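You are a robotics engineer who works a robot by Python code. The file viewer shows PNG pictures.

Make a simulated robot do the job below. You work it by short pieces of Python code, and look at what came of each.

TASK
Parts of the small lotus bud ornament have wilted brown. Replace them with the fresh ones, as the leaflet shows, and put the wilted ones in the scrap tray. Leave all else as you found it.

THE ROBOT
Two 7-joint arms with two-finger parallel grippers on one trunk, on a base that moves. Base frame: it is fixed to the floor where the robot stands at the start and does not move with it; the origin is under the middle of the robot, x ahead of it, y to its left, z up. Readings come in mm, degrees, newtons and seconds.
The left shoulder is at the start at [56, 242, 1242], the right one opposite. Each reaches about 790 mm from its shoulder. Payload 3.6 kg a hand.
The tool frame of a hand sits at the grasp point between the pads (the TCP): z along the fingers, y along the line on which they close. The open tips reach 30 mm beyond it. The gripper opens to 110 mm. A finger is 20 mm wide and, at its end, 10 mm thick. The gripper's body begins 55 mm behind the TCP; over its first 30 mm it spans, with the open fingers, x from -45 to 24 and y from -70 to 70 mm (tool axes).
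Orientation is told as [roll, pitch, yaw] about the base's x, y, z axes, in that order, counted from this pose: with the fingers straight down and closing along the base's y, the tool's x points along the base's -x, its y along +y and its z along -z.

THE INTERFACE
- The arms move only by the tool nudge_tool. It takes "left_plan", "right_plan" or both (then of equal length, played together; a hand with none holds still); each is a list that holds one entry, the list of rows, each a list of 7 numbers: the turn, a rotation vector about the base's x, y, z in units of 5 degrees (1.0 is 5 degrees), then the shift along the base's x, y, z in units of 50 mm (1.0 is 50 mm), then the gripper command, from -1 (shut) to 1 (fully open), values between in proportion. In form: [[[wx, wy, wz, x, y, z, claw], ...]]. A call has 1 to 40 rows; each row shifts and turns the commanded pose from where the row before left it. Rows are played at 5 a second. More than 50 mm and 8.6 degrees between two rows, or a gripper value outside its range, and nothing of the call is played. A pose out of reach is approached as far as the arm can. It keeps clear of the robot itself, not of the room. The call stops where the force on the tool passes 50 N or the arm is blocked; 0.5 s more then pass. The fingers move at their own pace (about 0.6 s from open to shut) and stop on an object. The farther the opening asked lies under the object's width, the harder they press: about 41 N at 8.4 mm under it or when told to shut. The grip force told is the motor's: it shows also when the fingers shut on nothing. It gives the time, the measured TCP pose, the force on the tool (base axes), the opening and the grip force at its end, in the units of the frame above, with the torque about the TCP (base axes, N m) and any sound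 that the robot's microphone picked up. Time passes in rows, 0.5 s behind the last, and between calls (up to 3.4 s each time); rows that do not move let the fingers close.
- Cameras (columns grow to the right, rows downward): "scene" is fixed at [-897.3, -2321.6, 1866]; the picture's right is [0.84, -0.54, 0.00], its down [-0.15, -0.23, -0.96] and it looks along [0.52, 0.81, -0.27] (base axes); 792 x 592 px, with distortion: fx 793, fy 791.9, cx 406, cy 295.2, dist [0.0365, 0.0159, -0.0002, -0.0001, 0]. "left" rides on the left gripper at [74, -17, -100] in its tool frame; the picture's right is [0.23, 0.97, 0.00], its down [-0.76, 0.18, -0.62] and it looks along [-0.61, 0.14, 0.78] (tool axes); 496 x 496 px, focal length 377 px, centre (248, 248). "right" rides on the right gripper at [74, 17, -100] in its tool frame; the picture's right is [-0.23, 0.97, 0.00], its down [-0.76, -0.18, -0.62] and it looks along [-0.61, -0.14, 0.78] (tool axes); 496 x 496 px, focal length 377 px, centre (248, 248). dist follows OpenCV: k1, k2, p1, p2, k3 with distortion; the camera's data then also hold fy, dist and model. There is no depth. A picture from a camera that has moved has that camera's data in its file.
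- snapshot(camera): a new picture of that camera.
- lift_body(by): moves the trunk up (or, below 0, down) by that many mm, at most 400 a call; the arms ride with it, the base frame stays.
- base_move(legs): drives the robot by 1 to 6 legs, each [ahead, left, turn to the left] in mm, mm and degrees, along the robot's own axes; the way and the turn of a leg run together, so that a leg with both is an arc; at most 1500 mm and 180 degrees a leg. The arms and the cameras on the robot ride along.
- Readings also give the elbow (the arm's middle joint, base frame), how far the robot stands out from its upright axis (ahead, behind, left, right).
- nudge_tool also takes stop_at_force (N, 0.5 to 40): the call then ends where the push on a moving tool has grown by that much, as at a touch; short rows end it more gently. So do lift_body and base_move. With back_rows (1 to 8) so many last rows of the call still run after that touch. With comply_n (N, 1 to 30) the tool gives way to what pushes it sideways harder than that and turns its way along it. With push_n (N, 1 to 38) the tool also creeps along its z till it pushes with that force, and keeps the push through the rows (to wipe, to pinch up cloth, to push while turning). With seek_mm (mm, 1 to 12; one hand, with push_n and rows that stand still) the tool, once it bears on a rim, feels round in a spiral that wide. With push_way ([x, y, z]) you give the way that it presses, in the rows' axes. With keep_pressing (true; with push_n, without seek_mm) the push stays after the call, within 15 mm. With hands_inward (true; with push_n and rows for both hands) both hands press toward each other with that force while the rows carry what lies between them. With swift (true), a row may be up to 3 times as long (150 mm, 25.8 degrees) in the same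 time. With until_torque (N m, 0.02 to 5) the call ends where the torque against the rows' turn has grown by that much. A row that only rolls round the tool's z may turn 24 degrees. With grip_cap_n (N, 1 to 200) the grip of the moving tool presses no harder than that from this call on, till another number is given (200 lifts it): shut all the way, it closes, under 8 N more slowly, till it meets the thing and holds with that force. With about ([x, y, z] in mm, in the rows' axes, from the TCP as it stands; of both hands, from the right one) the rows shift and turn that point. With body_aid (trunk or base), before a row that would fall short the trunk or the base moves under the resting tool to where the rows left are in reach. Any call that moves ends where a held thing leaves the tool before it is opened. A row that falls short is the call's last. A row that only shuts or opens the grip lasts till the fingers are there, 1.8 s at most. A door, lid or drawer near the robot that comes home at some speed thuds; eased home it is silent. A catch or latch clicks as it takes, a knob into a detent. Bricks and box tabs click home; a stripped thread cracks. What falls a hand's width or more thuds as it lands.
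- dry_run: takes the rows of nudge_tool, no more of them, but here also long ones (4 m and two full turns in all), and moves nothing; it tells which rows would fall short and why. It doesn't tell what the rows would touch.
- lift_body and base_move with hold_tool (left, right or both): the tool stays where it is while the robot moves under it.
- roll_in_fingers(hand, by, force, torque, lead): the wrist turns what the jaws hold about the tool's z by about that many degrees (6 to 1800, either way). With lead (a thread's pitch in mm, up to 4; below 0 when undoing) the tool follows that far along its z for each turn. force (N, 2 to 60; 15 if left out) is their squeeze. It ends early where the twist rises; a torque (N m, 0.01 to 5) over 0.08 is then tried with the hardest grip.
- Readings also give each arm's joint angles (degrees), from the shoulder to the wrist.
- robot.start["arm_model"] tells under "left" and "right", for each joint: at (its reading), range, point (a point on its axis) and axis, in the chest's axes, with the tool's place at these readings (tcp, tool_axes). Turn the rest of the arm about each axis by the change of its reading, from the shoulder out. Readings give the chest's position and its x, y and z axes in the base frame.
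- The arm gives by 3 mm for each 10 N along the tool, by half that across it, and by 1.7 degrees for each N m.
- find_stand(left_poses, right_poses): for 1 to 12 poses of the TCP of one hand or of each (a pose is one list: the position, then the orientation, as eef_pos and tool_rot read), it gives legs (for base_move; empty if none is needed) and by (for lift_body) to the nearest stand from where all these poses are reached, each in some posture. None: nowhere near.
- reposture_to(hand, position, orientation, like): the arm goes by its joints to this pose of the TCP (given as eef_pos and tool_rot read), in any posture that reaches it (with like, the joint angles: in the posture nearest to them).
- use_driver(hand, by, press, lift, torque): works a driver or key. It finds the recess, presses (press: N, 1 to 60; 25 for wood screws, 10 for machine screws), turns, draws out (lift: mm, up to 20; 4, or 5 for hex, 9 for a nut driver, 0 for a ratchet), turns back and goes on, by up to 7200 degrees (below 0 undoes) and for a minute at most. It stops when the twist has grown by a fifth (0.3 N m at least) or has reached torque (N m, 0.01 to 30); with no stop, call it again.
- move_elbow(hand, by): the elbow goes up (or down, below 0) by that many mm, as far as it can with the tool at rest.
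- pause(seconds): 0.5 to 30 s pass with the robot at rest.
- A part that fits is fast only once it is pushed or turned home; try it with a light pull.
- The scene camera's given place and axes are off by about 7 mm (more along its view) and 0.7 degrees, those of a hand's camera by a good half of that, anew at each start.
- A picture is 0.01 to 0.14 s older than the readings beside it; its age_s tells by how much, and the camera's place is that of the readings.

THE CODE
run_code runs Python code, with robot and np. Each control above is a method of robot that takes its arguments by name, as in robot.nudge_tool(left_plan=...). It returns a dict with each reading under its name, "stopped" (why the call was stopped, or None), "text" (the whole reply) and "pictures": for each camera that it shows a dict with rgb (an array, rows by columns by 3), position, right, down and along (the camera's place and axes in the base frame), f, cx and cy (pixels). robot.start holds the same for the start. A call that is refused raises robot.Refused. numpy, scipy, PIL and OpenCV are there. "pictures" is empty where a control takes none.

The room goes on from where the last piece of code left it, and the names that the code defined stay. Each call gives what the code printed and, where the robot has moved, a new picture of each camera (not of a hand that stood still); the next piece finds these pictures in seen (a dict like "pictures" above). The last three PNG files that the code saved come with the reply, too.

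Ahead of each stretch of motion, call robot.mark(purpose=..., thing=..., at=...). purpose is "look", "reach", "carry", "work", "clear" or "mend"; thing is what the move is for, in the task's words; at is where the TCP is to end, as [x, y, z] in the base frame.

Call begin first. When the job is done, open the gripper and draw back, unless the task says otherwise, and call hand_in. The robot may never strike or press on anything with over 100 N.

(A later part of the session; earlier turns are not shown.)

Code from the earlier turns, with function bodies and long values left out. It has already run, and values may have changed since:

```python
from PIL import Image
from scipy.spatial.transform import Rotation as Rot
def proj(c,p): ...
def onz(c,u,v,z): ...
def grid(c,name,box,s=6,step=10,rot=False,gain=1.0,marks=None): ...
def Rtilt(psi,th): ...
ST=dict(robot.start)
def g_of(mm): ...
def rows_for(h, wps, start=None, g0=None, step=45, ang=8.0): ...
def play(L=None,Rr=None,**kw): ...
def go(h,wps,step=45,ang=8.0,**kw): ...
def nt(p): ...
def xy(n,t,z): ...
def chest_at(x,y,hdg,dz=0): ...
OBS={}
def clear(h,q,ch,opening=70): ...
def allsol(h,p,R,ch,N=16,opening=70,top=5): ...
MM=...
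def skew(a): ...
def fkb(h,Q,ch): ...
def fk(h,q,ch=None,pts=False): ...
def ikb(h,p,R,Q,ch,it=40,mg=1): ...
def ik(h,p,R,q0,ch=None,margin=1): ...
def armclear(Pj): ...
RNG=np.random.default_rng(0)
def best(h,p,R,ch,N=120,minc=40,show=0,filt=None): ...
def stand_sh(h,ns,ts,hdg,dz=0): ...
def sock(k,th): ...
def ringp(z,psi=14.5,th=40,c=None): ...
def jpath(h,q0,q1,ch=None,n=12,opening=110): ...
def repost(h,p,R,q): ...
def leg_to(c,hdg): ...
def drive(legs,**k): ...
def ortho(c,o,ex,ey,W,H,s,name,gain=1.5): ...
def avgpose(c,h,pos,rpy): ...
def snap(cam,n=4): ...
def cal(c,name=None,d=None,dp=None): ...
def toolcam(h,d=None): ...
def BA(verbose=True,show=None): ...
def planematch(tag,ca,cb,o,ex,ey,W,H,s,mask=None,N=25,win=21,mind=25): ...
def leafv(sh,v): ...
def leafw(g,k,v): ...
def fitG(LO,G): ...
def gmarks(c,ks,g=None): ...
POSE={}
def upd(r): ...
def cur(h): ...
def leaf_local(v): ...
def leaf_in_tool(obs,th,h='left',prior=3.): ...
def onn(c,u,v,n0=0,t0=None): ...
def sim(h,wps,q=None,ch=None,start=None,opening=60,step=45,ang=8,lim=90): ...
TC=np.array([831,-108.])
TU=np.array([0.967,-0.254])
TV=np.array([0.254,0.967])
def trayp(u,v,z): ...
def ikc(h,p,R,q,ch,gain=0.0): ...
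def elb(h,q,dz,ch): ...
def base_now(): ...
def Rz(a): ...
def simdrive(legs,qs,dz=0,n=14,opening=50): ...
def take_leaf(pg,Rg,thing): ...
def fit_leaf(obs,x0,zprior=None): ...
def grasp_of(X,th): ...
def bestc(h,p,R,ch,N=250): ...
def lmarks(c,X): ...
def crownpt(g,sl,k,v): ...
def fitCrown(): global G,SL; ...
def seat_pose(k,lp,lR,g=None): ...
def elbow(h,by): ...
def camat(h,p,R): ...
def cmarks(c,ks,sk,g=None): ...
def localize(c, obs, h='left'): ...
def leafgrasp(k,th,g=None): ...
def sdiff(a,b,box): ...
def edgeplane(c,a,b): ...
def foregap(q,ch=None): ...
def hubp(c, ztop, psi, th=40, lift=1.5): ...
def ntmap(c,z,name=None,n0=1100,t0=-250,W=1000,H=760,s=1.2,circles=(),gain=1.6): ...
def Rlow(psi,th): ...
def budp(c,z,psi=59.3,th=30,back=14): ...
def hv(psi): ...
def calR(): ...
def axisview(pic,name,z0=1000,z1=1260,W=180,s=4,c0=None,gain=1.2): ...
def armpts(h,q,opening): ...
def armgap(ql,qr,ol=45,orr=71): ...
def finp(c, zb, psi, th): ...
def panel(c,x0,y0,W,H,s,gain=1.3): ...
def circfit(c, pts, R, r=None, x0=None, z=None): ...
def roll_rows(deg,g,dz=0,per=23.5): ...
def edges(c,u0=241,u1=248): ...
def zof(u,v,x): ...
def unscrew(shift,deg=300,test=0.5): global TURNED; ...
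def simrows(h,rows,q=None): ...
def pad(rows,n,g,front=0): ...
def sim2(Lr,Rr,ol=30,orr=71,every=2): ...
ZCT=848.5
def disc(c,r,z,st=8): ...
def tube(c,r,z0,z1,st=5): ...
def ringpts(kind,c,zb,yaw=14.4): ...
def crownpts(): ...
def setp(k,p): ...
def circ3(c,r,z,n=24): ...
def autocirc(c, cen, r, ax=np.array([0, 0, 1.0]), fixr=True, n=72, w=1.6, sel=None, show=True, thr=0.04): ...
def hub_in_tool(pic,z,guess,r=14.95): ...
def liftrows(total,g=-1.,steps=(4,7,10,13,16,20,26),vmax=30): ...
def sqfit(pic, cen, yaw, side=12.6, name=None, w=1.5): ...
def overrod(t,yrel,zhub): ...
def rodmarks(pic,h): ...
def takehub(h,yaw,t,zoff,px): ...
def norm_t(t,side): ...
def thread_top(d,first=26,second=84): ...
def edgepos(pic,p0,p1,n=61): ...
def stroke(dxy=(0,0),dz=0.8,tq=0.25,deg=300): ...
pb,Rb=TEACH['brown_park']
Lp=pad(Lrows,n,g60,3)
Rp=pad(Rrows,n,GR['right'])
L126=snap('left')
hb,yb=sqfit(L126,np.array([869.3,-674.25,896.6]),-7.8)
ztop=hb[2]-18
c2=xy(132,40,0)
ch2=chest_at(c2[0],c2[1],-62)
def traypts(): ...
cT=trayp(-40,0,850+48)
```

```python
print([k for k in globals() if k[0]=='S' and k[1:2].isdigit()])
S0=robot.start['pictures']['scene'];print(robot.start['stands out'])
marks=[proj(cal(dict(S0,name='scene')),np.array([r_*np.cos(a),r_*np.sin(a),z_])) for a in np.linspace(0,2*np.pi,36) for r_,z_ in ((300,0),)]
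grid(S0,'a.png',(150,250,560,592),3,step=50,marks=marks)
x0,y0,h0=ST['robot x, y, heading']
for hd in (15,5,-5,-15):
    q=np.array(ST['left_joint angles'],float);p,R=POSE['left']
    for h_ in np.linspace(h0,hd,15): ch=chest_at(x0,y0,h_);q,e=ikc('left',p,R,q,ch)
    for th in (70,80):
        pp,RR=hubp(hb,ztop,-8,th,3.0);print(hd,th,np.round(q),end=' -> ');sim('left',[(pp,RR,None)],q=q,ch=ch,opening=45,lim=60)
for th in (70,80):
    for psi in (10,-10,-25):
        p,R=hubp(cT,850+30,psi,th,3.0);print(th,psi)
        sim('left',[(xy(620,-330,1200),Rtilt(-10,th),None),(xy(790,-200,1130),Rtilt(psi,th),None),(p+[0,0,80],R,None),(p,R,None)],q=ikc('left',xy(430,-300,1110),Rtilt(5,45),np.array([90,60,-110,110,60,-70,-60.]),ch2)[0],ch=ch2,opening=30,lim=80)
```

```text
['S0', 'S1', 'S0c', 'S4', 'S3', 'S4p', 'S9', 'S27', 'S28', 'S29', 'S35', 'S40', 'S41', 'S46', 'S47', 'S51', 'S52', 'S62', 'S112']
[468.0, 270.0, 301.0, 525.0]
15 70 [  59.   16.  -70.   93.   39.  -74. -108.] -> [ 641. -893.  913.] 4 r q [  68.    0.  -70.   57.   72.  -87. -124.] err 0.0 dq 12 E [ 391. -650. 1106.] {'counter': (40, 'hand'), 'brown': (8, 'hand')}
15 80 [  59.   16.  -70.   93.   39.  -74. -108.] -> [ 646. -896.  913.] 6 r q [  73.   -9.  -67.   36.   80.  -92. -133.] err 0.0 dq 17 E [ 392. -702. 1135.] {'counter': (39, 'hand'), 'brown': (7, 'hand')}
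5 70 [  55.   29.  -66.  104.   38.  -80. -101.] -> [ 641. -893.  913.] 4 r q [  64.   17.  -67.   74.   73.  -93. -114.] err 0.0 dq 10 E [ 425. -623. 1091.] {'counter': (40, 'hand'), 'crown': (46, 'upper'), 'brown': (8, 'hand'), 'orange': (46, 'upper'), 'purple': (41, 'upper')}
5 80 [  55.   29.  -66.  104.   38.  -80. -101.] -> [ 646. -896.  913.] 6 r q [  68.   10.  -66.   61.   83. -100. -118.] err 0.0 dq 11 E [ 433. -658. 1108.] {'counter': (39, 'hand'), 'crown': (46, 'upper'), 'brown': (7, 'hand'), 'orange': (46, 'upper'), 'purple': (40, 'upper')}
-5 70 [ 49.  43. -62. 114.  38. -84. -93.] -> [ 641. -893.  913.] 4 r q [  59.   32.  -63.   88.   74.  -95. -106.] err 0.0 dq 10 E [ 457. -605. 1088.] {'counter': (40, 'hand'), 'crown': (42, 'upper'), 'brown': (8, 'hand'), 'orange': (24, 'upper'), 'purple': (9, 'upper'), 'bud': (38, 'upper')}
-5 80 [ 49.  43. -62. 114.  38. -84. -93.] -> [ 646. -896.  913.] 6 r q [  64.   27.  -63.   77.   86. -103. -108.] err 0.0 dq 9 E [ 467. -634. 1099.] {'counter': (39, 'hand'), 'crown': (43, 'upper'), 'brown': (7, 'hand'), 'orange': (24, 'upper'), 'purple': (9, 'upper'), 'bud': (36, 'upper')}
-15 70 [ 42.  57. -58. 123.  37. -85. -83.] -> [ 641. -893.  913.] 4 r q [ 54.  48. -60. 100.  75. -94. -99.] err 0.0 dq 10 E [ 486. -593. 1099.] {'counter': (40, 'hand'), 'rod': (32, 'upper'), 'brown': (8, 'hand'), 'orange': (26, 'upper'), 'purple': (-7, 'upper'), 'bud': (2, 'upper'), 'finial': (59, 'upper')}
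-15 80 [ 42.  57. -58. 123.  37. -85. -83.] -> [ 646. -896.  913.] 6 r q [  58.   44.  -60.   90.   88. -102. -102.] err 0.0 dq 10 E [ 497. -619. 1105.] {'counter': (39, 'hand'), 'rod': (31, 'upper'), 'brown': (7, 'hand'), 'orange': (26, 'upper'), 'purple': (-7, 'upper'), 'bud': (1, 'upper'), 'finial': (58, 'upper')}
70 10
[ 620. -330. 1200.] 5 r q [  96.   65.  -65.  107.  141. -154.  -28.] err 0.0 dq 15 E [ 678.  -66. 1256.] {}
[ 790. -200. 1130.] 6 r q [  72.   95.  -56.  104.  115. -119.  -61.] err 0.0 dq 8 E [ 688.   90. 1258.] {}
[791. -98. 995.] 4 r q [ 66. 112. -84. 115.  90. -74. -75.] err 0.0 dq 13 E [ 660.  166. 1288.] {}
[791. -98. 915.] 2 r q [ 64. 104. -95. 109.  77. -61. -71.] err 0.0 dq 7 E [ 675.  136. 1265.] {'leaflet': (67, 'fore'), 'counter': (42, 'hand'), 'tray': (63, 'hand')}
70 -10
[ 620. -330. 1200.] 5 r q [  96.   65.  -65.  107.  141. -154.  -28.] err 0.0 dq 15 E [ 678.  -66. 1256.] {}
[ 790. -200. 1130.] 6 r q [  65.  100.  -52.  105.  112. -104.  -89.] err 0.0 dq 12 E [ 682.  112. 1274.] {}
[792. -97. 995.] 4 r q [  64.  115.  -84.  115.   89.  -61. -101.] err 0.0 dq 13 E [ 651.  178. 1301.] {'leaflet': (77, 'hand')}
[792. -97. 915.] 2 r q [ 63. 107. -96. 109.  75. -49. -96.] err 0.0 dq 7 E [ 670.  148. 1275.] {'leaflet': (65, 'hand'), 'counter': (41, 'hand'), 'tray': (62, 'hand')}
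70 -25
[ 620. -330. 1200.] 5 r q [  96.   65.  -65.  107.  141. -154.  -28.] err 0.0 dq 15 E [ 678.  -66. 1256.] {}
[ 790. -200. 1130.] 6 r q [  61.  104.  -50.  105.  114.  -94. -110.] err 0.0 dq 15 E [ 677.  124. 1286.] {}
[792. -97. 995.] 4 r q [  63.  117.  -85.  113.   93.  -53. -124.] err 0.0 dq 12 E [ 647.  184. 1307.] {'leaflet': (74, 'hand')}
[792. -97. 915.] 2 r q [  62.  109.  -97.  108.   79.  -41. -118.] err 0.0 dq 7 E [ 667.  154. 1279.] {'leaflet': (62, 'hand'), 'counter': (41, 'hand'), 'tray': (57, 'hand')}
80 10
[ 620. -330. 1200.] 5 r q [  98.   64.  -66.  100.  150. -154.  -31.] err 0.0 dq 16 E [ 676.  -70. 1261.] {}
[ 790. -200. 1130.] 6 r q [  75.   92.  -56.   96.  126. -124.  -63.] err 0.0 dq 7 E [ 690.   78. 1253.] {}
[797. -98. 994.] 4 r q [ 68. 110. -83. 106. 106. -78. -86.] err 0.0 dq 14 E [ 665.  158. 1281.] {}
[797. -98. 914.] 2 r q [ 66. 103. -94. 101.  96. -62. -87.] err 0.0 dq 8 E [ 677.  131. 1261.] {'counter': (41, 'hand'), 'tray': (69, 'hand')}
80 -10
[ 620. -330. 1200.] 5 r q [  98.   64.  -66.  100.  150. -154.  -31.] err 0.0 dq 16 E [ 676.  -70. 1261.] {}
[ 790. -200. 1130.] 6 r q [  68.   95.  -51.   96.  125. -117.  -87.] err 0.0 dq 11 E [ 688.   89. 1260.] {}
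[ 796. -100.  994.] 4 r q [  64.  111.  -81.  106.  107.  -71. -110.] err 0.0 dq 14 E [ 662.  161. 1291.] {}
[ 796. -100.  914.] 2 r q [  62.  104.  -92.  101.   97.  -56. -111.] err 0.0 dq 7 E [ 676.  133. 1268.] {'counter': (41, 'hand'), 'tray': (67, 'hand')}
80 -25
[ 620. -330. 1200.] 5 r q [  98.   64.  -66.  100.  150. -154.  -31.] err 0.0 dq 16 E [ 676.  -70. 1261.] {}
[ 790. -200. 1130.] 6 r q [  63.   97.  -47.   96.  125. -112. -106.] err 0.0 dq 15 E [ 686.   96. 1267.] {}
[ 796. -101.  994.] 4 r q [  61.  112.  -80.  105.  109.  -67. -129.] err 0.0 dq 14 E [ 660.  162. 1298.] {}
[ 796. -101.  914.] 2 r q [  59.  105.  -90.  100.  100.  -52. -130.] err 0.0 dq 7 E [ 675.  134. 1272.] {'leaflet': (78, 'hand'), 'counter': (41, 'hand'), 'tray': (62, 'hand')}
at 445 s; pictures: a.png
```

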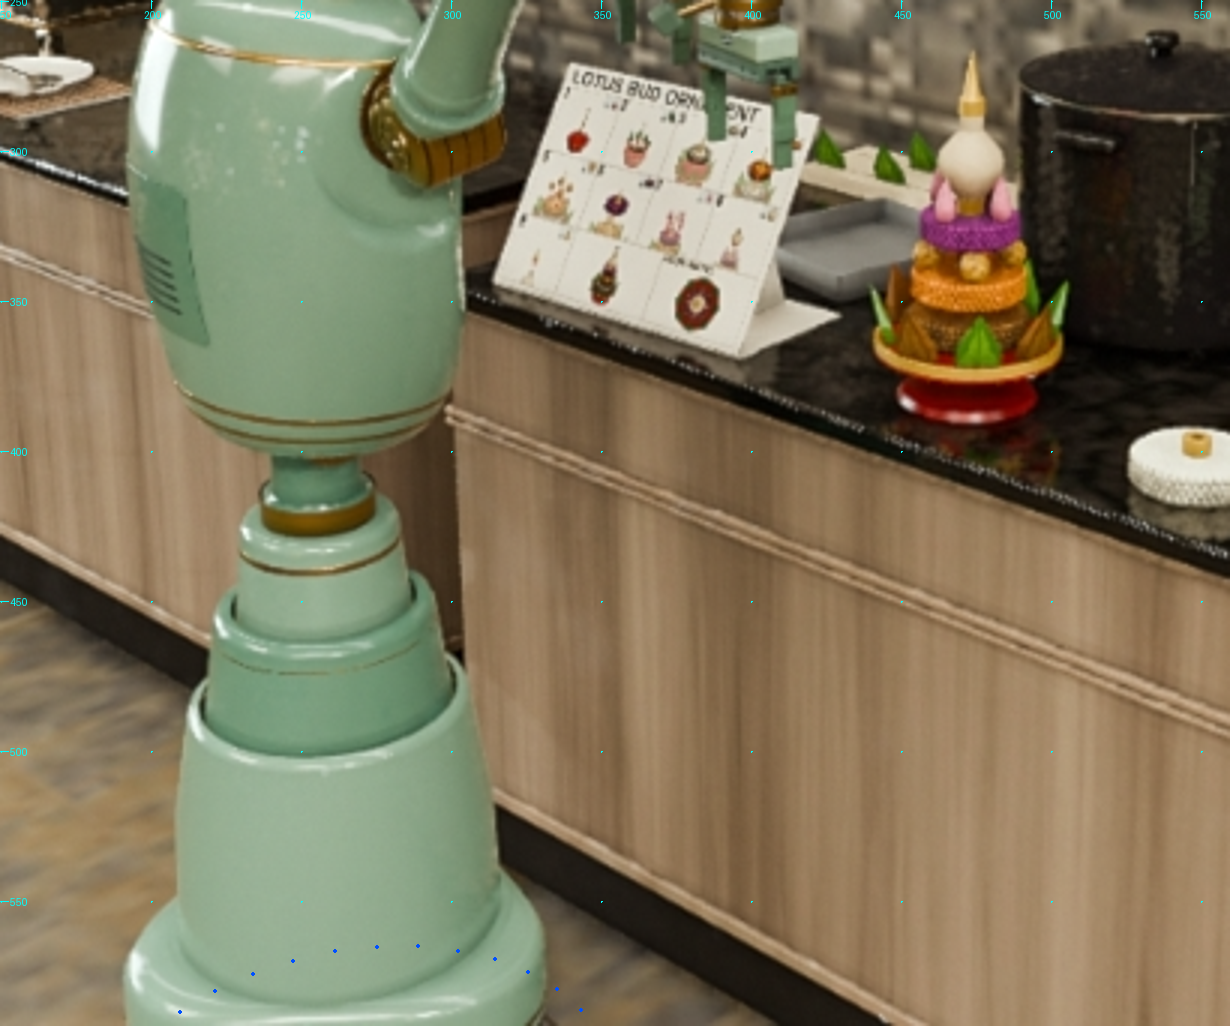

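```python
q=np.array(ST['left_joint angles'],float);p,R=POSE['left'];qr=np.array(ST['right_joint angles'],float)
for h_ in np.linspace(h0,h0-18,7):
    ch=chest_at(x0,y0,h_);q,e=ikc('left',p,R,q,ch);print(round(h_),np.round(q),{o:(round(v[0]),v[1]) for o,v in clear('left',q,ch,58).items() if v[0]<110},armgap(q,qr,58,92)[0],np.round(nt(fk('right',qr,ch)[0])))
robot.mark(purpose='reach',thing='wilted brown ring',at=[float(x) for x in hubp(hb,ztop,-8,68,3.0)[0]])
r=drive([[0,0,-18]],hold_tool='left')
print(r['text'][:200])
L127=snap('left');hb2,yb2=sqfit(L127,hb,yb)
```

```text
35 [  65.  -10.  -78.   66.   42.  -59. -125.] {'counter': (98, 'hand'), 'bowl': (88, 'hand'), 'brown': (52, 'hand')} 134 [ 551. -996. 1225.]
32 [  64.   -6.  -77.   71.   41.  -61. -122.] {'counter': (98, 'hand'), 'bowl': (88, 'hand'), 'brown': (52, 'hand')} 151 [  543. -1022.  1225.]
29 [  64.   -2.  -76.   75.   40.  -64. -119.] {'counter': (98, 'hand'), 'bowl': (88, 'hand'), 'brown': (52, 'hand')} 170 [  534. -1048.  1225.]
26 [  63.    2.  -75.   79.   40.  -66. -117.] {'counter': (98, 'hand'), 'crown': (104, 'upper'), 'bowl': (88, 'hand'), 'brown': (52, 'hand')} 190 [  523. -1073.  1225.]
23 [  62.    6.  -74.   83.   39.  -68. -114.] {'counter': (98, 'hand'), 'crown': (94, 'upper'), 'bowl': (88, 'hand'), 'brown': (52, 'hand'), 'orange': (109, 'upper'), 'purple': (106, 'upper')} 210 [  511. -1098.  1225.]
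20 [  61.    9.  -72.   86.   39.  -71. -112.] {'counter': (98, 'hand'), 'crown': (84, 'upper'), 'bowl': (88, 'hand'), 'brown': (52, 'hand'), 'orange': (98, 'upper'), 'purple': (95, 'upper')} 230 [  498. -1122.  1225.]
17 [  60.   13.  -71.   90.   39.  -73. -110.] {'counter': (98, 'hand'), 'crown': (75, 'upper'), 'bowl': (88, 'hand'), 'brown': (52, 'hand'), 'orange': (87, 'upper'), 'purple': (85, 'upper')} 248 [  483. -1145.  1225.]
t 447.9 stopped None
left [844.1, -668.9, 967.9] [0.5, 50.3, 172.4] F [-0.2, 0.0, 0.7] T [-0.03, 0.01, 0.0] open 58.0 grip 0.0 q [  59.   13.  -71.   89.   38.  -71. -110.] elb [494.5, -440.8, 1068.2]
right [790.0, -956.3, 1235.0] [-0.2, -70.2, 64.5] F [-0.6, 0.6, -0.3] T [0.02, -0.03, -0.01] open 92.2 grip 0.1 q [ 82.  96. -67. 128. 133. -35. -19.] elb [505.9, -1320.4, 1258.5]
base [289.0, -806.5, 17.6] nt [  48.  -855.4    0. ] [613.0, 312.0, 352.0, 621.0] [322.6, -796.4, 1251.6]
time: 447.9
left_eef_pos: [844.1, -668.9, 967.9]
left_tool_rot: [0.5, 50.3, 172.4]
left_force: [-0.2, 0.0, 0.7]
left_wrist_torque: [-0.03, 0.01, 0.0]
left_opening: 58.0
left_grasp_force: 0.0
left_join
square [868.28, -674.72, 896.6] yaw -7.66 side 12.91 mad 0.063 | in tool [-39.13, 1.48, 64.27] yaw rel 0.62
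at 448 s; pictures: scene, right
```

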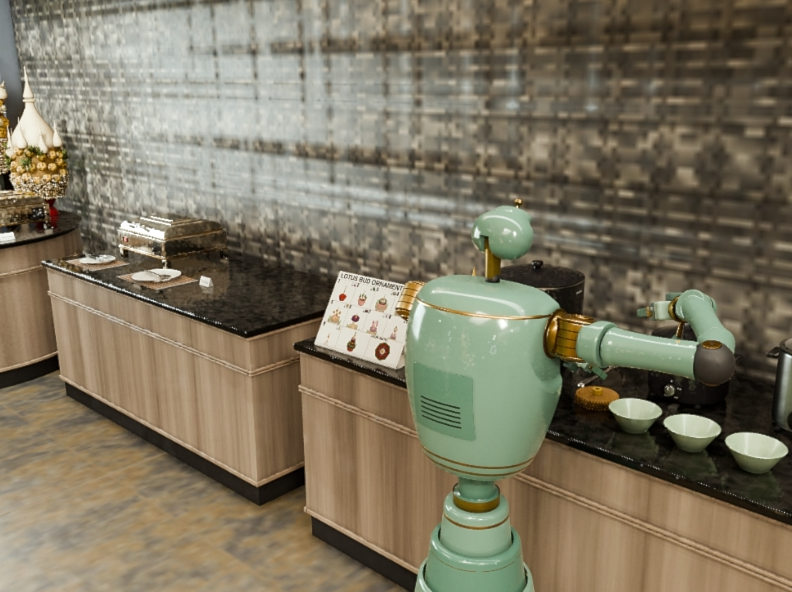

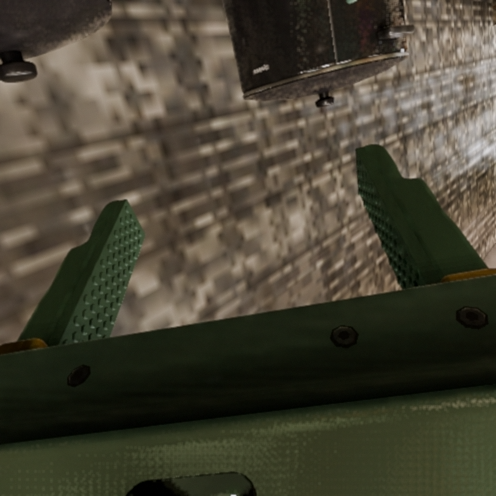

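```python
Rg=Rtilt(-8,68);pg=np.r_[hb2[:2],0]-np.r_[(Rg@[0,0,24.])[:2],0];pg[2]=912.5
w=[(pg+[0,0,22],Rg,g_of(50),20),(pg+[0,0,8],Rg,g_of(48),10)]
sim('left',w+[(pg,Rg,None)],opening=48,lim=90)
robot.mark(purpose='reach',thing='wilted brown ring',at=[float(x) for x in pg])
r=go('left',w)
L128=snap('left');hb3,yb3=sqfit(L128,hb2,yb2)
print(pg,L128['tp'])
grid(L128,'a.png',(100,40,400,300),3,step=20)
```

```text
[ 633. -890.  935.] 4 r q [  68.   -1.  -70.   60.   71.  -87. -124.] err 0.0 dq 10 E [ 379. -641. 1116.] {'counter': (61, 'hand'), 'crown': (83, 'upper'), 'bowl': (79, 'hand'), 'brown': (16, 'hand'), 'purple': (87, 'upper')}
[ 633. -890.  920.] 2 r q [  67.   -2.  -71.   58.   69.  -84. -125.] err 0.0 dq 1 E [ 377. -644. 1111.] {'counter': (47, 'hand'), 'bowl': (76, 'hand'), 'brown': (10, 'hand')}
[ 633. -890.  912.] 1 r q [  67.   -2.  -71.   57.   68.  -83. -126.] err 0.0 dq 1 E [ 375. -645. 1108.] {'counter': (39, 'hand'), 'bowl': (71, 'hand'), 'brown': (7, 'hand')}
t 449.7 stopped None
left [859.4, -673.2, 920.7] [0.1, 21.7, 172.1] F [0.4, 0.2, -0.6] T [-0.01, -0.01, -0.04] open 48.1 grip 0.0 q [  68.   -1.  -70.   60.   70.  -87. -124.] elb [545.6, -507.8, 1107.4]
  > left joints allow a turn about the tool's z of: [50.0, -280.0]
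square [866.93, -673.78, 896.6] yaw -7.88 side 13.05 mad 0.037 | in tool [-2.64, -0.17, 24.48] yaw rel 0.35
[ 859.4 -673.5  912.5] [ 860.4 -673.   920.3]
at 450 s; pictures: scene, left, a.png
```

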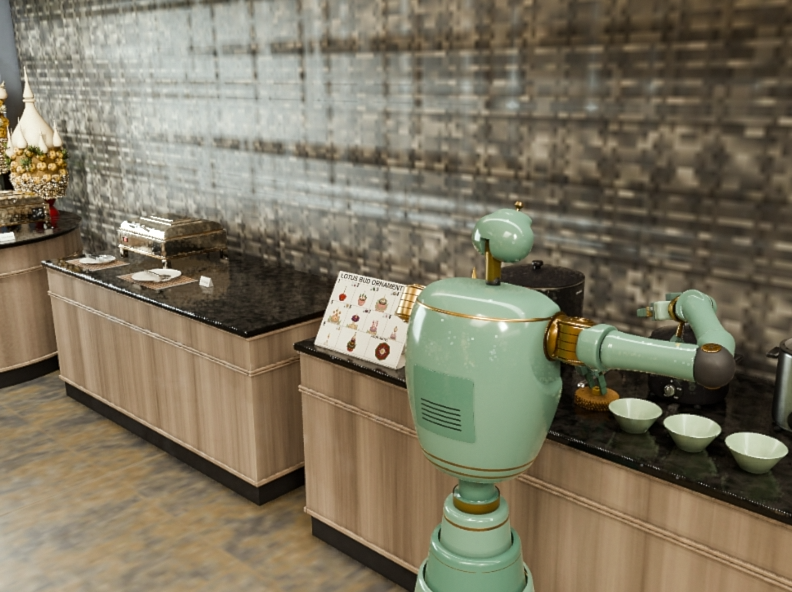

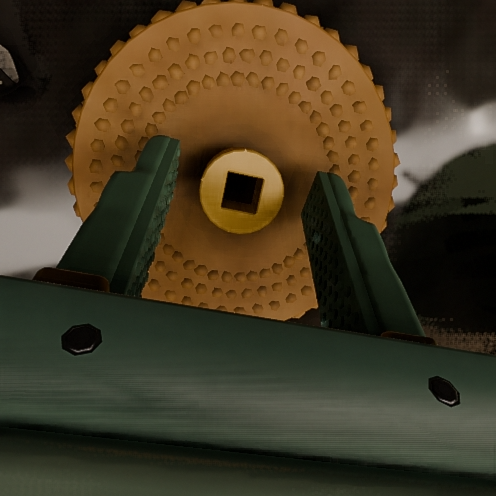

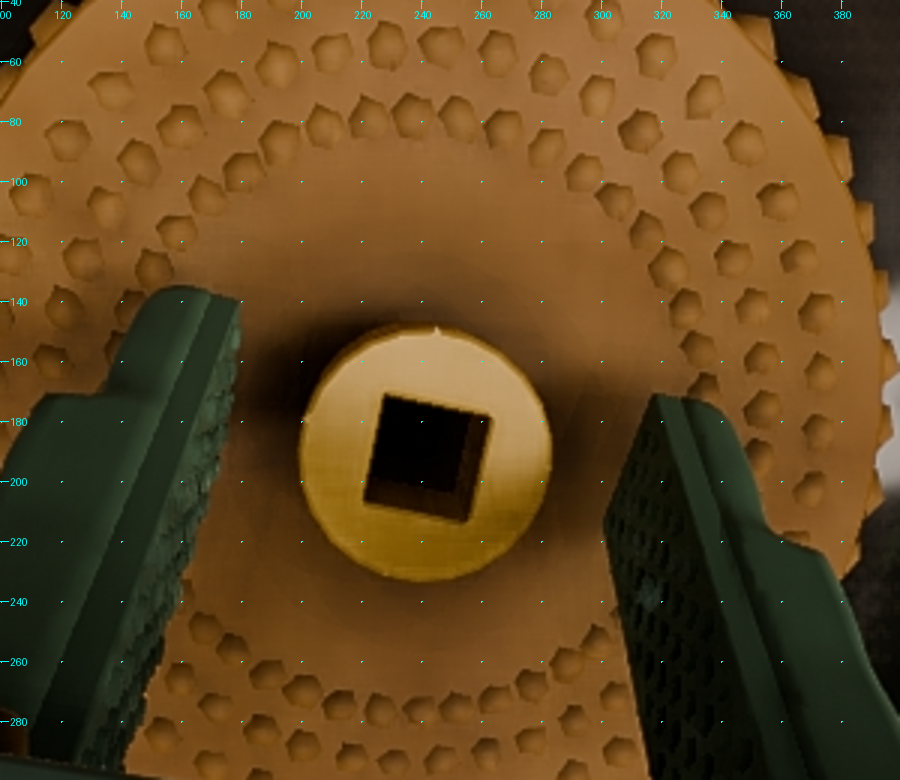

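```python
p_,R_=POSE['left']
r=play(rows_for('left',[(p_+[0,0,-6.5]-1.5*hv(-8)+R_[:,1]*-0.2,R_,g_of(36),4)])+[[0.]*6+[-1.]])
pgrip=POSE['left'][0].copy()
assert 26<r['left_opening']<31 and np.linalg.norm(r['left_force'])<8
L129=snap('left');sqfit(L129,hb3+[0,0,1.],yb3)
robot.mark(purpose='carry',thing='wilted brown ring',at=[float(x) for x in pgrip+[0,0,70]])
r=play(liftrows(70),None)
L130=snap('left');sqfit(L130,hb3+[0,0,71.],yb3)
Image.fromarray(np.hstack([L129['rgb'],L130['rgb']])).save('a.png')
```

```text
t 451.0 stopped None
left [857.9, -672.7, 913.3] [0.1, 21.7, 172.1] F [0.9, -0.2, 0.6] T [0.04, -0.09, -0.04] open 28.5 grip 40.6 q [  67.   -1.  -70.   60.   69.  -86. -124.] elb [543.9, -507.1, 1097.6]
  > left joints allow a turn about the tool's z of: [50.0, -270.0]
square [866.27, -674.42, 897.6] yaw -8.05 side 13.18 mad 0.047 | in tool [2.15, 0.37, 17.94] yaw rel 0.07
t 452.7 stopped None
left [859.6, -672.9, 985.5] [0.1, 21.6, 172.1] F [0.0, -0.1, -1.9] T [-0.02, 0.04, -0.01] open 28.5 grip 40.8 q [  72.    0.  -67.   66.   77.  -97. -118.] elb [554.2, -496.5, 1130.2]
  > left joints allow a turn about the tool's z of: [50.0, -310.0]
square [868.09, -674.16, 967.6] yaw -8.23 side 13.26 mad 0.044 | in tool [1.72, 0.47, 18.75] yaw rel -0.16
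at 453 s; pictures: scene, left, a.png
```

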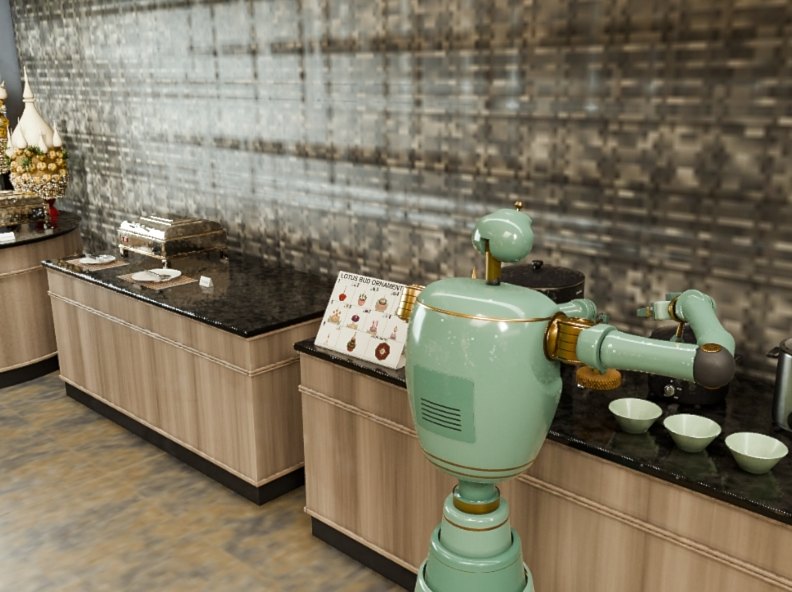

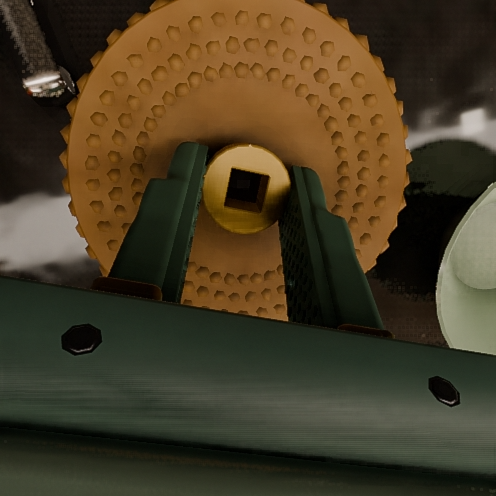

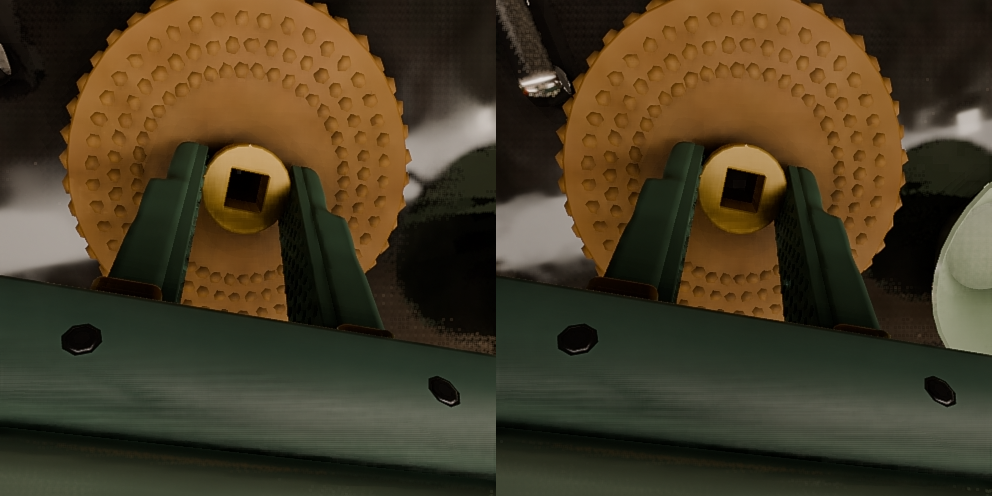

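```python
pH,RH=POSE['left'];cr=np.r_[(pH+RH@[1.5,0.4,18.])[:2],0]
RP=np.concatenate([tube(cr,70,pH[2]-65,pH[2]-36,12),disc(cr,66,pH[2]-65,20)]);RINGT=(RP-pH)@RH
_clear=clear if '_clear' not in globals() else _clear
HELD=[True]
def clear(h,q,ch,opening=70):
    out=_clear(h,q,ch,opening)
    if h=='left' and HELD[0]:
        p,R=fk(h,q,ch);P_=p+RINGT@R.T
        for o,T in OBS.items(): out[o]=min(out[o],(float(T.query(P_)[0].min()),'ring'))
    return out
OBS.pop('brown',None)
def relpose(a,l,z,psi,th,b=None):
    x,y,h=b or ST['robot x, y, heading'];return np.array([x,y,0])+Rz(h)@np.array([a,l,z]),Rtilt(h+psi,th)
S2b=(115.2,75.8,-62)
pT,RT=hubp(cT,0,-10,68);pT=np.r_[cT[:2]-9*hv(-10)[:2],915]
for cand in ((420,120,1130,25,60),(400,200,1150,45,55),(400,224,1120,60,50),(450,100,1200,20,55)):
    print('---',cand)
    p,R=relpose(*cand)
    q=sim('left',[(pH+[0,0,60],RH,None),(p,R,None)],opening=29,lim=80)
    p2,R2=relpose(*cand,b=S2b)
    sim('left',[(xy(600,-230,1215),Rtilt(-15,55),None),(xy(800,-130,1190),Rtilt(-10,60),None),(pT+[0,0,100],RT,None),(pT,RT,None)],q=q,ch=ch2,opening=29,lim=80)
```

```text
--- (420, 120, 1130, 25, 60)
[ 633. -889. 1046.] 2 r q [  78.   -0.  -64.   68.   84. -106. -114.] err 0.0 dq 4 E [ 401. -634. 1158.] {'bowl': (62, 'ring')}
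[ 465. -727. 1130.] 7 r q [ 103.   29.  -87.  126.  124. -136.  -11.] err 0.0 dq 16 E [ 381. -479. 1281.] {'purple': (70, 'upper'), 'bud': (65, 'upper'), 'finial': (75, 'upper')}
[ 600. -230. 1215.] 7 r q [ 120.   82.  -85.  137.  140. -149.  -25.] err 0.0 dq 8 E [ 692.   28. 1275.] {'leaflet': (28, 'ring'), 'purple': (79, 'ring')}
[ 800. -130. 1190.] 5 r q [ 124.  109.  -88.  115.  114. -128.  -85.] err 0.0 dq 14 E [ 666.  157. 1208.] {'leaflet': (23, 'ring')}
[ 784.  -94. 1015.] 4 r q [ 127.  124. -115.  119.   91. -102.  -99.] err 0.0 dq 7 E [ 624.  208. 1151.] {'leaflet': (-7, 'upper'), 'tray': (64, 'ring')}
[784. -94. 915.] 3 r q [ 134.  127. -135.  112.   73.  -85. -105.] err 0.0 dq 7 E [ 612.  205. 1121.] {'leaflet': (-39, 'upper'), 'counter': (4, 'ring'), 'tray': (7, 'ring')}
--- (400, 200, 1150, 45, 55)
[ 633. -889. 1046.] 2 r q [  78.   -0.  -64.   68.   84. -106. -114.] err 0.0 dq 4 E [ 401. -634. 1158.] {'bowl': (62, 'ring')}
[ 444. -647. 1150.] 9 r q [ 117.   38.  -98.  132.  134. -139.    7.] err 0.0 dq 16 E [ 344. -439. 1334.] {'purple': (42, 'ring'), 'bud': (52, 'ring'), 'finial': (75, 'upper')}
[ 600. -230. 1215.] 5 r q [ 123.   82.  -88.  137.  139. -148.  -26.] err 0.0 dq 9 E [ 692.   29. 1277.] {'leaflet': (28, 'ring')}
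[ 800. -130. 1190.] 5 r q [ 128.  109.  -91.  115.  114. -130.  -84.] err 0.0 dq 13 E [ 667.  154. 1202.] {'leaflet': (23, 'ring')}
[ 784.  -94. 1015.] 4 r q [ 132.  125. -117.  119.   91. -106.  -99.] err 0.0 dq 7 E [ 621.  204. 1138.] {'leaflet': (-20, 'upper'), 'tray': (64, 'ring')}
[784. -94. 915.] 3 r q [ 138.  130. -136.  112.   73.  -89. -107.] err 0.0 dq 6 E [ 603.  202. 1102.] {'leaflet': (-46, 'upper'), 'counter': (4, 'ring'), 'tray': (7, 'ring')}
--- (400, 224, 1120, 60, 50)
[ 633. -889. 1046.] 2 r q [  78.   -0.  -64.   68.   84. -106. -114.] err 0.0 dq 4 E [ 401. -634. 1158.] {'bowl': (62, 'ring')}
[ 443. -623. 1120.] 11 r q [ 119.   35. -109.  130.  135. -140.   23.] err 0.0 dq 15 E [ 350. -452. 1341.] {'crown': (65, 'ring'), 'rod': (59, 'ring'), 'orange': (51, 'ring'), 'purple': (17, 'ring'), 'bud': (36, 'ring'), 'finial': (75, 'upper')}
[ 600. -230. 1215.] 5 r q [ 125.   82.  -89.  137.  139. -148.  -26.] err 0.0 dq 13 E [ 692.   30. 1278.] {'leaflet': (16, 'ring'), 'purple': (71, 'ring')}
[ 800. -130. 1190.] 5 r q [ 130.  109.  -92.  115.  115. -131.  -84.] err 0.0 dq 13 E [ 667.  152. 1199.] {'leaflet': (23, 'ring')}
[ 784.  -94. 1015.] 4 r q [ 134.  126. -118.  119.   91. -108.  -99.] err 0.0 dq 7 E [ 619.  202. 1130.] {'leaflet': (-28, 'upper'), 'tray': (64, 'ring')}
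[784. -94. 915.] 3 r q [ 141.  132. -136.  112.   73.  -92. -108.] err 0.0 dq 7 E [ 598.  200. 1091.] {'leaflet': (-46, 'upper'), 'counter': (4, 'ring'), 'tray': (7, 'ring')}
--- (450, 100, 1200, 20, 55)
[ 633. -889. 1046.] 2 r q [  78.   -0.  -64.   68.   84. -106. -114.] err 0.0 dq 4 E [ 401. -634. 1158.] {'bowl': (62, 'ring')}
[ 496. -746. 1200.] 6 r q [ 111.   26.  -83.  118.  127. -138.  -20.] err 0.0 dq 18 E [ 381. -498. 1320.] {'bud': (72, 'upper'), 'finial': (75, 'upper')}
[ 600. -230. 1215.] 8 r q [ 122.   82.  -87.  137.  139. -149.  -26.] err 0.0 dq 7 E [ 692.   29. 1276.] {'leaflet': (32, 'ring'), 'bud': (76, 'ring')}
[ 800. -130. 1190.] 5 r q [ 127.  109.  -90.  115.  114. -130.  -84.] err 0.0 dq 13 E [ 666.  155. 1204.] {'leaflet': (23, 'ring')}
[ 784.  -94. 1015.] 4 r q [ 131.  125. -117.  119.   91. -105.  -99.] err 0.0 dq 7 E [ 621.  205. 1141.] {'leaflet': (-17, 'upper'), 'tray': (64, 'ring')}
[784. -94. 915.] 3 r q [ 137.  129. -135.  112.   73.  -88. -107.] err 0.0 dq 6 E [ 606.  203. 1107.] {'leaflet': (-44, 'upper'), 'counter': (4, 'ring'), 'tray': (7, 'ring')}
at 453 s; pictures: none, as the robot has not moved
```

```python
import time
rg=MM['left']['rg']
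def run(wps,q,ch,h='left',opening=29,skip=('counter','tray'),every=1):
    p,R=fk(h,q,ch);cm=(1e9,);mg=1e9;em=0;n=0;dq=0
    for r in rows_for(h,wps,start=(p,R)):
        p=p+np.array(r[3:6])*50;R=Rot.from_rotvec(np.radians(np.array(r[:3])*5)).as_matrix()@R
        q0=q;q,e=ik(h,p,R,q,ch);em=max(em,e);n+=1;dq=max(dq,np.abs(q-q0).max());mg=min(mg,np.minimum(q-rg[:,0],rg[:,1]-q).min())
        if n%every==0:
            for o,v in clear(h,q,ch,opening).items():
                if o not in skip and v[0]<cm[0]: cm=(v[0],o,v[1])
    return q,cm,mg,em,n,dq
qd=sim('left',[(pH+[0,0,110]-40*hv(10),Rtilt(5,62),None)],opening=29)
t0=time.time()
for z1,th1,ps1,z2,th2 in ((1100,60,-40,1130,60),(1100,45,-40,1130,50),(1150,55,-30,1200,55),(1100,55,-10,1150,55),(1060,50,-50,1150,50)):
    w=[(xy(370,-390,z1),Rtilt(ps1,th1),None),(xy(600,-322,z2),Rtilt(-20,th2),None),(xy(745,-255,z2),Rtilt(-15,62),None),(xy(795,-140,1100),Rtilt(-10,66),None),(pT+[0,0,100],RT,None),(pT,RT,None)]
    q,cm,mg,em,n,dq=run(w,qd,ch2);print((z1,th1,ps1,z2,th2),np.round(q),cm,round(mg),round(em,1),n,round(dq),round(time.time()-t0,1))
sim('left',w,q=qd,ch=ch2,opening=29,lim=80)
```

```text
[ 593. -885. 1096.] 3 r q [  80.    4.  -66.   86.   87. -119.  -83.] err 0.0 dq 12 E [ 405. -613. 1169.] {'bowl': (64, 'ring')}
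(1100, 60, -40, 1130, 60) [  75.  109. -106.  112.   70.  -53.  -93.] (3.2034307371596964, 'purple', 'ring') 18 0.0 24 13 0.3
(1100, 45, -40, 1130, 50) [  77.  109. -107.  112.   70.  -53.  -93.] (3.652740437138373, 'purple', 'ring') 11 0.0 24 13 0.5
(1150, 55, -30, 1200, 55) [  89.  111. -115.  112.   71.  -58.  -95.] (17.575936979325313, 'purple', 'ring') 18 0.0 26 14 0.8
(1100, 55, -10, 1150, 55) [  85.  110. -112.  112.   71.  -56.  -94.] (4.970525492260228, 'purple', 'ring') 17 0.0 28 13 1.1
(1060, 50, -50, 1150, 50) [  74.  109. -106.  112.   70.  -52.  -92.] (-4.843565265983585, 'leaflet', 'upper') 11 0.0 24 11 1.3
[ 370. -390. 1060.] 5 r q [  74.   36.  -74.  128.   86. -134.  -41.] err 0.0 dq 11 E [ 589. -183. 1150.] {'leaflet': (-5, 'upper'), 'crown': (22, 'ring'), 'white': (69, 'ring'), 'orange': (37, 'ring'), 'purple': (48, 'ring')}
[ 600. -322. 1150.] 6 r q [  83.   71.  -64.  129.  105. -136.  -40.] err 0.0 dq 6 E [ 686.  -37. 1226.] {'leaflet': (6, 'upper'), 'crown': (37, 'ring'), 'rod': (46, 'ring'), 'white': (79, 'ring'), 'orange': (15, 'ring'), 'purple': (1, 'ring'), 'bud': (32, 'ring')}
[ 745. -255. 1150.] 4 r q [  76.   91.  -57.  112.  106. -112.  -78.] err 0.0 dq 10 E [ 691.   72. 1251.] {'leaflet': (40, 'ring'), 'pot': (57, 'ring')}
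[ 795. -140. 1100.] 3 r q [ 74. 113. -70. 115. 103. -87. -96.] err 0.0 dq 9 E [ 656.  175. 1287.] {}
[ 784.  -94. 1015.] 3 r q [ 75. 118. -88. 119.  89. -69. -99.] err 0.0 dq 6 E [ 642.  200. 1287.] {'leaflet': (70, 'hand'), 'tray': (64, 'ring')}
[784. -94. 915.] 3 r q [  74.  109. -106.  112.   70.  -52.  -92.] err 0.0 dq 6 E [ 664.  164. 1262.] {'leaflet': (56, 'hand'), 'counter': (4, 'ring'), 'tray': (7, 'ring')}
at 453 s; pictures: none, as the robot has not moved
```

```python
def mk(x):
    return [(xy(x[0],x[1],x[2]),Rtilt(x[3],x[4]),None),(xy(x[5],x[6],x[7]),Rtilt(x[8],x[9]),None),(xy(x[10],x[11],x[12]),Rtilt(x[13],x[14]),None),(pT+[0,0,110],RT,None),(pT,RT,None)]
x=np.array([380,-330,1200,-35,50, 600,-270,1240,-25,50, 790,-170,1200,-15,58.])
sg=np.array([25,25,25,12,6]*3,float)
def score(x):
    if min(x[4],x[9],x[14])<40: return -1e3,None
    res=run(mk(x),qd,ch2);q,cm,mg,em,n,dq=res
    return min(cm[0],62)+0.6*min(mg,18)-5*em-0.25*n-0.5*max(0,q[0]-90),res
bs,br=score(x);t0=time.time();it=0
while time.time()-t0<45:
    y=x+sg*RNG.normal(size=15)*(RNG.random(15)<0.4);s,res=score(y);it+=1
    if s>bs: x,bs,br=y,s,res
print(it,np.round(x).tolist(),bs,br);XP=x.copy()
sim('left',mk(x),q=qd,ch=ch2,opening=29,lim=90)
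```

```text
168 [425.0, -354.0, 1220.0, -25.0, 63.0, 681.0, -251.0, 1265.0, -72.0, 66.0, 802.0, -184.0, 1165.0, -45.0, 64.0] 59.86091556692948 (array([  72. ,  108.9, -103.9,  112.1,   69.6,  -51.4,  -92. ]), (55.56091556693311, 'leaflet', 'hand'), np.float64(19.62724049899947), np.float64(7.280797663294363e-13), 26, np.float64(17.145760746399958))
[ 425. -354. 1220.] 7 r q [ 117.   42.  -85.  118.  141. -140.  -17.] err 0.0 dq 14 E [ 610. -160. 1334.] {'rod': (86, 'ring'), 'purple': (69, 'ring'), 'bud': (62, 'ring'), 'finial': (79, 'ring')}
[ 681. -251. 1265.] 7 r q [  88.   86.  -43.  105.  144. -132. -121.] err 0.0 dq 17 E [ 693.   50. 1257.] {'leaflet': (73, 'ring'), 'rod': (81, 'ring'), 'purple': (68, 'ring'), 'bud': (60, 'ring'), 'finial': (73, 'ring')}
[ 802. -184. 1165.] 4 r q [  79.  108.  -61.  103.  118.  -91. -139.] err 0.0 dq 13 E [ 667.  155. 1275.] {'leaflet': (73, 'ring')}
[ 784.  -94. 1025.] 5 r q [  72.  119.  -85.  119.   91.  -69. -100.] err 0.0 dq 9 E [ 640.  200. 1294.] {'leaflet': (72, 'hand'), 'tray': (74, 'ring')}
[784. -94. 915.] 3 r q [  72.  109. -104.  112.   70.  -51.  -92.] err 0.0 dq 7 E [ 665.  162. 1266.] {'leaflet': (56, 'hand'), 'counter': (4, 'ring'), 'tray': (6, 'ring')}
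at 453 s; pictures: none, as the robot has not moved
```

```python
print('crock',np.round(nt(onz(cal(dict(seen['scene'],name='scene')),690,403,ZCT))) if 'scene' in seen else '')
lg=leg_to(xy(122,40,0),-62);print(lg)
simdrive([lg],{'left':qd,'right':np.array(ST['right_joint angles'],float)},opening=29)
HELD[0]=False
for nb in (112,125,138):
    c_=xy(nb,40,0);ch_=chest_at(c_[0],c_[1],-62);q0=ik('left',pT,RT,np.array([72,109,-104,112,70,-51,-92.]),ch_)[0]
    for th in (42,48):
        Rp_=Rtilt(16,th);tip=lambda n,z=862: xy(n,35,z)-Rp_[:,2]*30
        print(nb,th);sim('left',[(pT+[0,0,90],RT,None),(tip(975,920),Rp_,None),(tip(980),Rp_,None),(tip(1040),Rp_,None)],q=q0,ch=ch_,opening=0,lim=60)
HELD[0]=True
```

```text
crock [  820. -1122.   848.]
[-544.2438910684598, 809.0275485660216, -79.7]
[  11. -796.] 12  left [ 551. -880. 1096.] {'purple': (98, 'upper'), 'bud': (90, 'upper')} right [  416. -1124.  1235.] {}
[ -20. -734.] 6  left [ 509. -871. 1096.] {'purple': (93, 'upper'), 'bud': (89, 'upper')} right [  351. -1100.  1235.] {}
[ -45. -669.] 1  left [ 468. -857. 1096.] {'purple': (90, 'upper'), 'bud': (89, 'upper')} right [  288. -1070.  1235.] {}
[ -63. -602.] -5  left [ 428. -840. 1096.] {'purple': (89, 'upper'), 'bud': (91, 'upper')} right [  228. -1034.  1235.] {}
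[ -75. -533.] -11  left [ 391. -819. 1096.] {'purple': (91, 'upper'), 'bud': (95, 'upper')} right [ 172. -992. 1235.] {}
[ -80. -464.] -16  left [ 355. -794. 1096.] {'purple': (96, 'upper'), 'bud': (99, 'upper')} right [ 121. -945. 1235.] {}
[ -77. -394.] -22  left [ 323. -766. 1096.] {} right [  74. -893. 1235.] {}
[ -68. -325.] -28  left [ 293. -735. 1096.] {} right [  33. -837. 1235.] {}
[ -52. -257.] -34  left [ 267. -701. 1096.] {} right [  -2. -776. 1235.] {}
[ -29. -192.] -39  left [ 244. -665. 1096.] {} right [ -31. -713. 1235.] {}
[  -0. -128.] -45  left [ 224. -626. 1096.] {} right [ -54. -647. 1235.] {}
[ 35. -68.] -51  left [ 209. -586. 1096.] {} right [ -70. -579. 1235.] {}
[ 76. -12.] -56  left [ 198. -544. 1096.] {} right [ -79. -510. 1235.] {}
[122.  40.] -62  left [ 191. -502. 1096.] {} right [ -81. -440. 1235.] {}
112 42
[ 784.  -94. 1005.] 2 r q [  73.  116.  -89.  114.   89.  -65. -103.] err 0.0 dq 8 E [ 627.  191. 1286.] {}
[953.  35. 940.] 5 r q [  86.  112. -120.   84.   40.  -41.  -69.] err 0.0 dq 10 E [ 635.  183. 1244.] {'tray': (48, 'hand')}
[958.  35. 882.] 2 r q [  94.  103. -140.   75.   29.  -34.  -52.] err 0.0 dq 11 E [ 652.  144. 1222.] {'counter': (14, 'hand'), 'tray': (3, 'hand')}
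[1018.   35.  882.] 2 r q [  79.   87. -146.   51.   31.  -13.  -44.] err 0.0 dq 14 E [ 670.   69. 1209.] {'counter': (13, 'hand'), 'tray': (3, 'hand')}
112 48
[ 784.  -94. 1005.] 2 r q [  73.  116.  -89.  114.   89.  -65. -103.] err 0.0 dq 8 E [ 627.  191. 1286.] {}
[955.  35. 942.] 5 r q [  80.  111. -115.   81.   56.  -38.  -83.] err 0.0 dq 9 E [ 639.  176. 1253.] {'tray': (49, 'hand')}
[960.  35. 884.] 2 r q [  85.  102. -131.   72.   46.  -28.  -69.] err 0.0 dq 9 E [ 656.  137. 1231.] {'counter': (14, 'hand'), 'tray': (11, 'hand')}
[1020.   35.  884.] 2 r q [  74.   87. -139.   46.   96.  -10. -111.] err 0.0 dq 39 E [ 670.   67. 1208.] {'counter': (14, 'hand'), 'tray': (12, 'hand')}
125 42
[ 784.  -94. 1005.] 2 r q [  73.  117.  -89.  117.   88.  -66. -100.] err 0.0 dq 9 E [ 638.  194. 1288.] {}
[953.  35. 940.] 5 r q [  86.  114. -120.   88.   39.  -43.  -67.] err 0.0 dq 10 E [ 643.  192. 1244.] {'tray': (48, 'hand')}
[958.  35. 882.] 2 r q [  94.  105. -139.   79.   28.  -37.  -52.] err 0.0 dq 10 E [ 661.  156. 1222.] {'counter': (14, 'hand'), 'tray': (3, 'hand')}
[1018.   35.  882.] 2 r q [  86.   91. -146.   57.   31.  -18.  -47.] err 0.0 dq 12 E [ 681.   88. 1216.] {'counter': (13, 'hand'), 'tray': (3, 'hand')}
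125 48
[ 784.  -94. 1005.] 2 r q [  73.  117.  -89.  117.   88.  -66. -100.] err 0.0 dq 9 E [ 638.  194. 1288.] {}
[955.  35. 942.] 5 r q [  81.  113. -115.   85.   54.  -40.  -80.] err 0.0 dq 9 E [ 647.  185. 1254.] {'tray': (49, 'hand')}
[960.  35. 884.] 2 r q [  86.  104. -131.   76.   43.  -31.  -67.] err 0.0 dq 9 E [ 664.  149. 1232.] {'counter': (14, 'hand'), 'tray': (11, 'hand')}
[1020.   35.  884.] 2 r q [  78.   91. -136.   53.   71.  -14.  -90.] err 0.0 dq 20 E [ 681.   85. 1217.] {'counter': (14, 'hand'), 'tray': (12, 'hand')}
138 42
[ 784.  -94. 1005.] 2 r q [ 73. 118. -89. 120.  86. -66. -98.] err 0.0 dq 9 E [ 649.  197. 1289.] {}
[953.  35. 940.] 5 r q [  87.  115. -120.   92.   38.  -46.  -65.] err 0.0 dq 10 E [ 651.  199. 1245.] {'tray': (48, 'hand')}
[958.  35. 882.] 2 r q [  95.  107. -138.   83.   27.  -40.  -52.] err 0.0 dq 10 E [ 669.  166. 1222.] {'counter': (14, 'hand'), 'tray': (3, 'hand')}
[1018.   35.  882.] 2 r q [  92.   95. -146.   63.   31.  -23.  -51.] err 0.0 dq 11 E [ 690.  107. 1219.] {'counter': (13, 'hand'), 'tray': (3, 'hand')}
138 48
[ 784.  -94. 1005.] 2 r q [ 73. 118. -89. 120.  86. -66. -98.] err 0.0 dq 9 E [ 649.  197. 1289.] {}
[955.  35. 942.] 5 r q [  82.  114. -115.   89.   52.  -43.  -77.] err 0.0 dq 8 E [ 655.  193. 1255.] {'tray': (49, 'hand')}
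[960.  35. 884.] 2 r q [  88.  106. -131.   80.   41.  -35.  -65.] err 0.0 dq 9 E [ 673.  160. 1232.] {'counter': (14, 'hand'), 'tray': (11, 'hand')}
[1020.   35.  884.] 2 r q [  81.   94. -135.   59.   59.  -18.  -80.] err 0.0 dq 12 E [ 691.  102. 1223.] {'counter': (14, 'hand'), 'tray': (12, 'hand')}
at 453 s; pictures: none, as the robot has not moved
```

```python
robot.mark(purpose='carry',thing='wilted brown ring',at=[float(x) for x in pT])
r=go('left',[(pH+[0,0,120]-40*hv(10),Rtilt(3,63),None,35)])
assert r['stopped'] is None and r['left_opening']>26
print(np.round(np.array(r['left_joint angles'])-qd))
r=drive([leg_to(xy(116,40,0),-62)])
print(r['text'][:160])
S131=snap('scene');L131=snap('left')
grid(S131,'a.png',(300,250,620,440),4,step=20)
```

```text
t 453.8 stopped None
left [819.6, -680.9, 1105.1] [-0.3, 27.4, -177.1] F [-0.6, -1.0, -1.9] T [-0.02, 0.04, 0.02] open 28.5 grip 41.4 q [  82.    4.  -66.   86.   90. -119.  -85.] elb [562.8, -469.3, 1177.9]
  > left joints allow a turn about the tool's z of: [80.0, -270.0]
[ 2.  0.  0. -0.  3.  0. -2.]
t 459.8 stopped None
left [302.5, -458.7, 1105.6] [-0.1, 27.3, 100.9] F [0.2, -0.6, -1.6] T [-0.01, 0.02, -0.02] open 28.5 grip 40.5 q [  82.    4.  -66.   86.   90. -119.  -85.] elb [475.4, -175.2, 1179.5]
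right [24.5, -466.8, 1235.1] [-0.1, -70.2, -17.5] F [0.4, 0.5, 0.7] T [0.01, 0.01, 0.0] open 92.2 grip 0.0 q [ 83.  96. -66. 128. 133. -36. -18.] elb [-374.2, -239.8, 1253.0]
  > cut short: leg 1
base [102.5, 53.0, -64.1] nt [113.3  21.7   0. ] [584.0, 300.0, 308.0, 622.0] [118.1, 15.6, 1243.7]
time: 459.8
left_eef_pos: [302.5, -458.7, 1105.6]
left_tool_rot: [-0.1, 27.3, 100.9]
left_force: [0.2, -0.6, -1.6]
left_wrist_torque: [-0.01, 0.02, -0.02]
left_
at 460 s; pictures: scene, right, left, a.png
```

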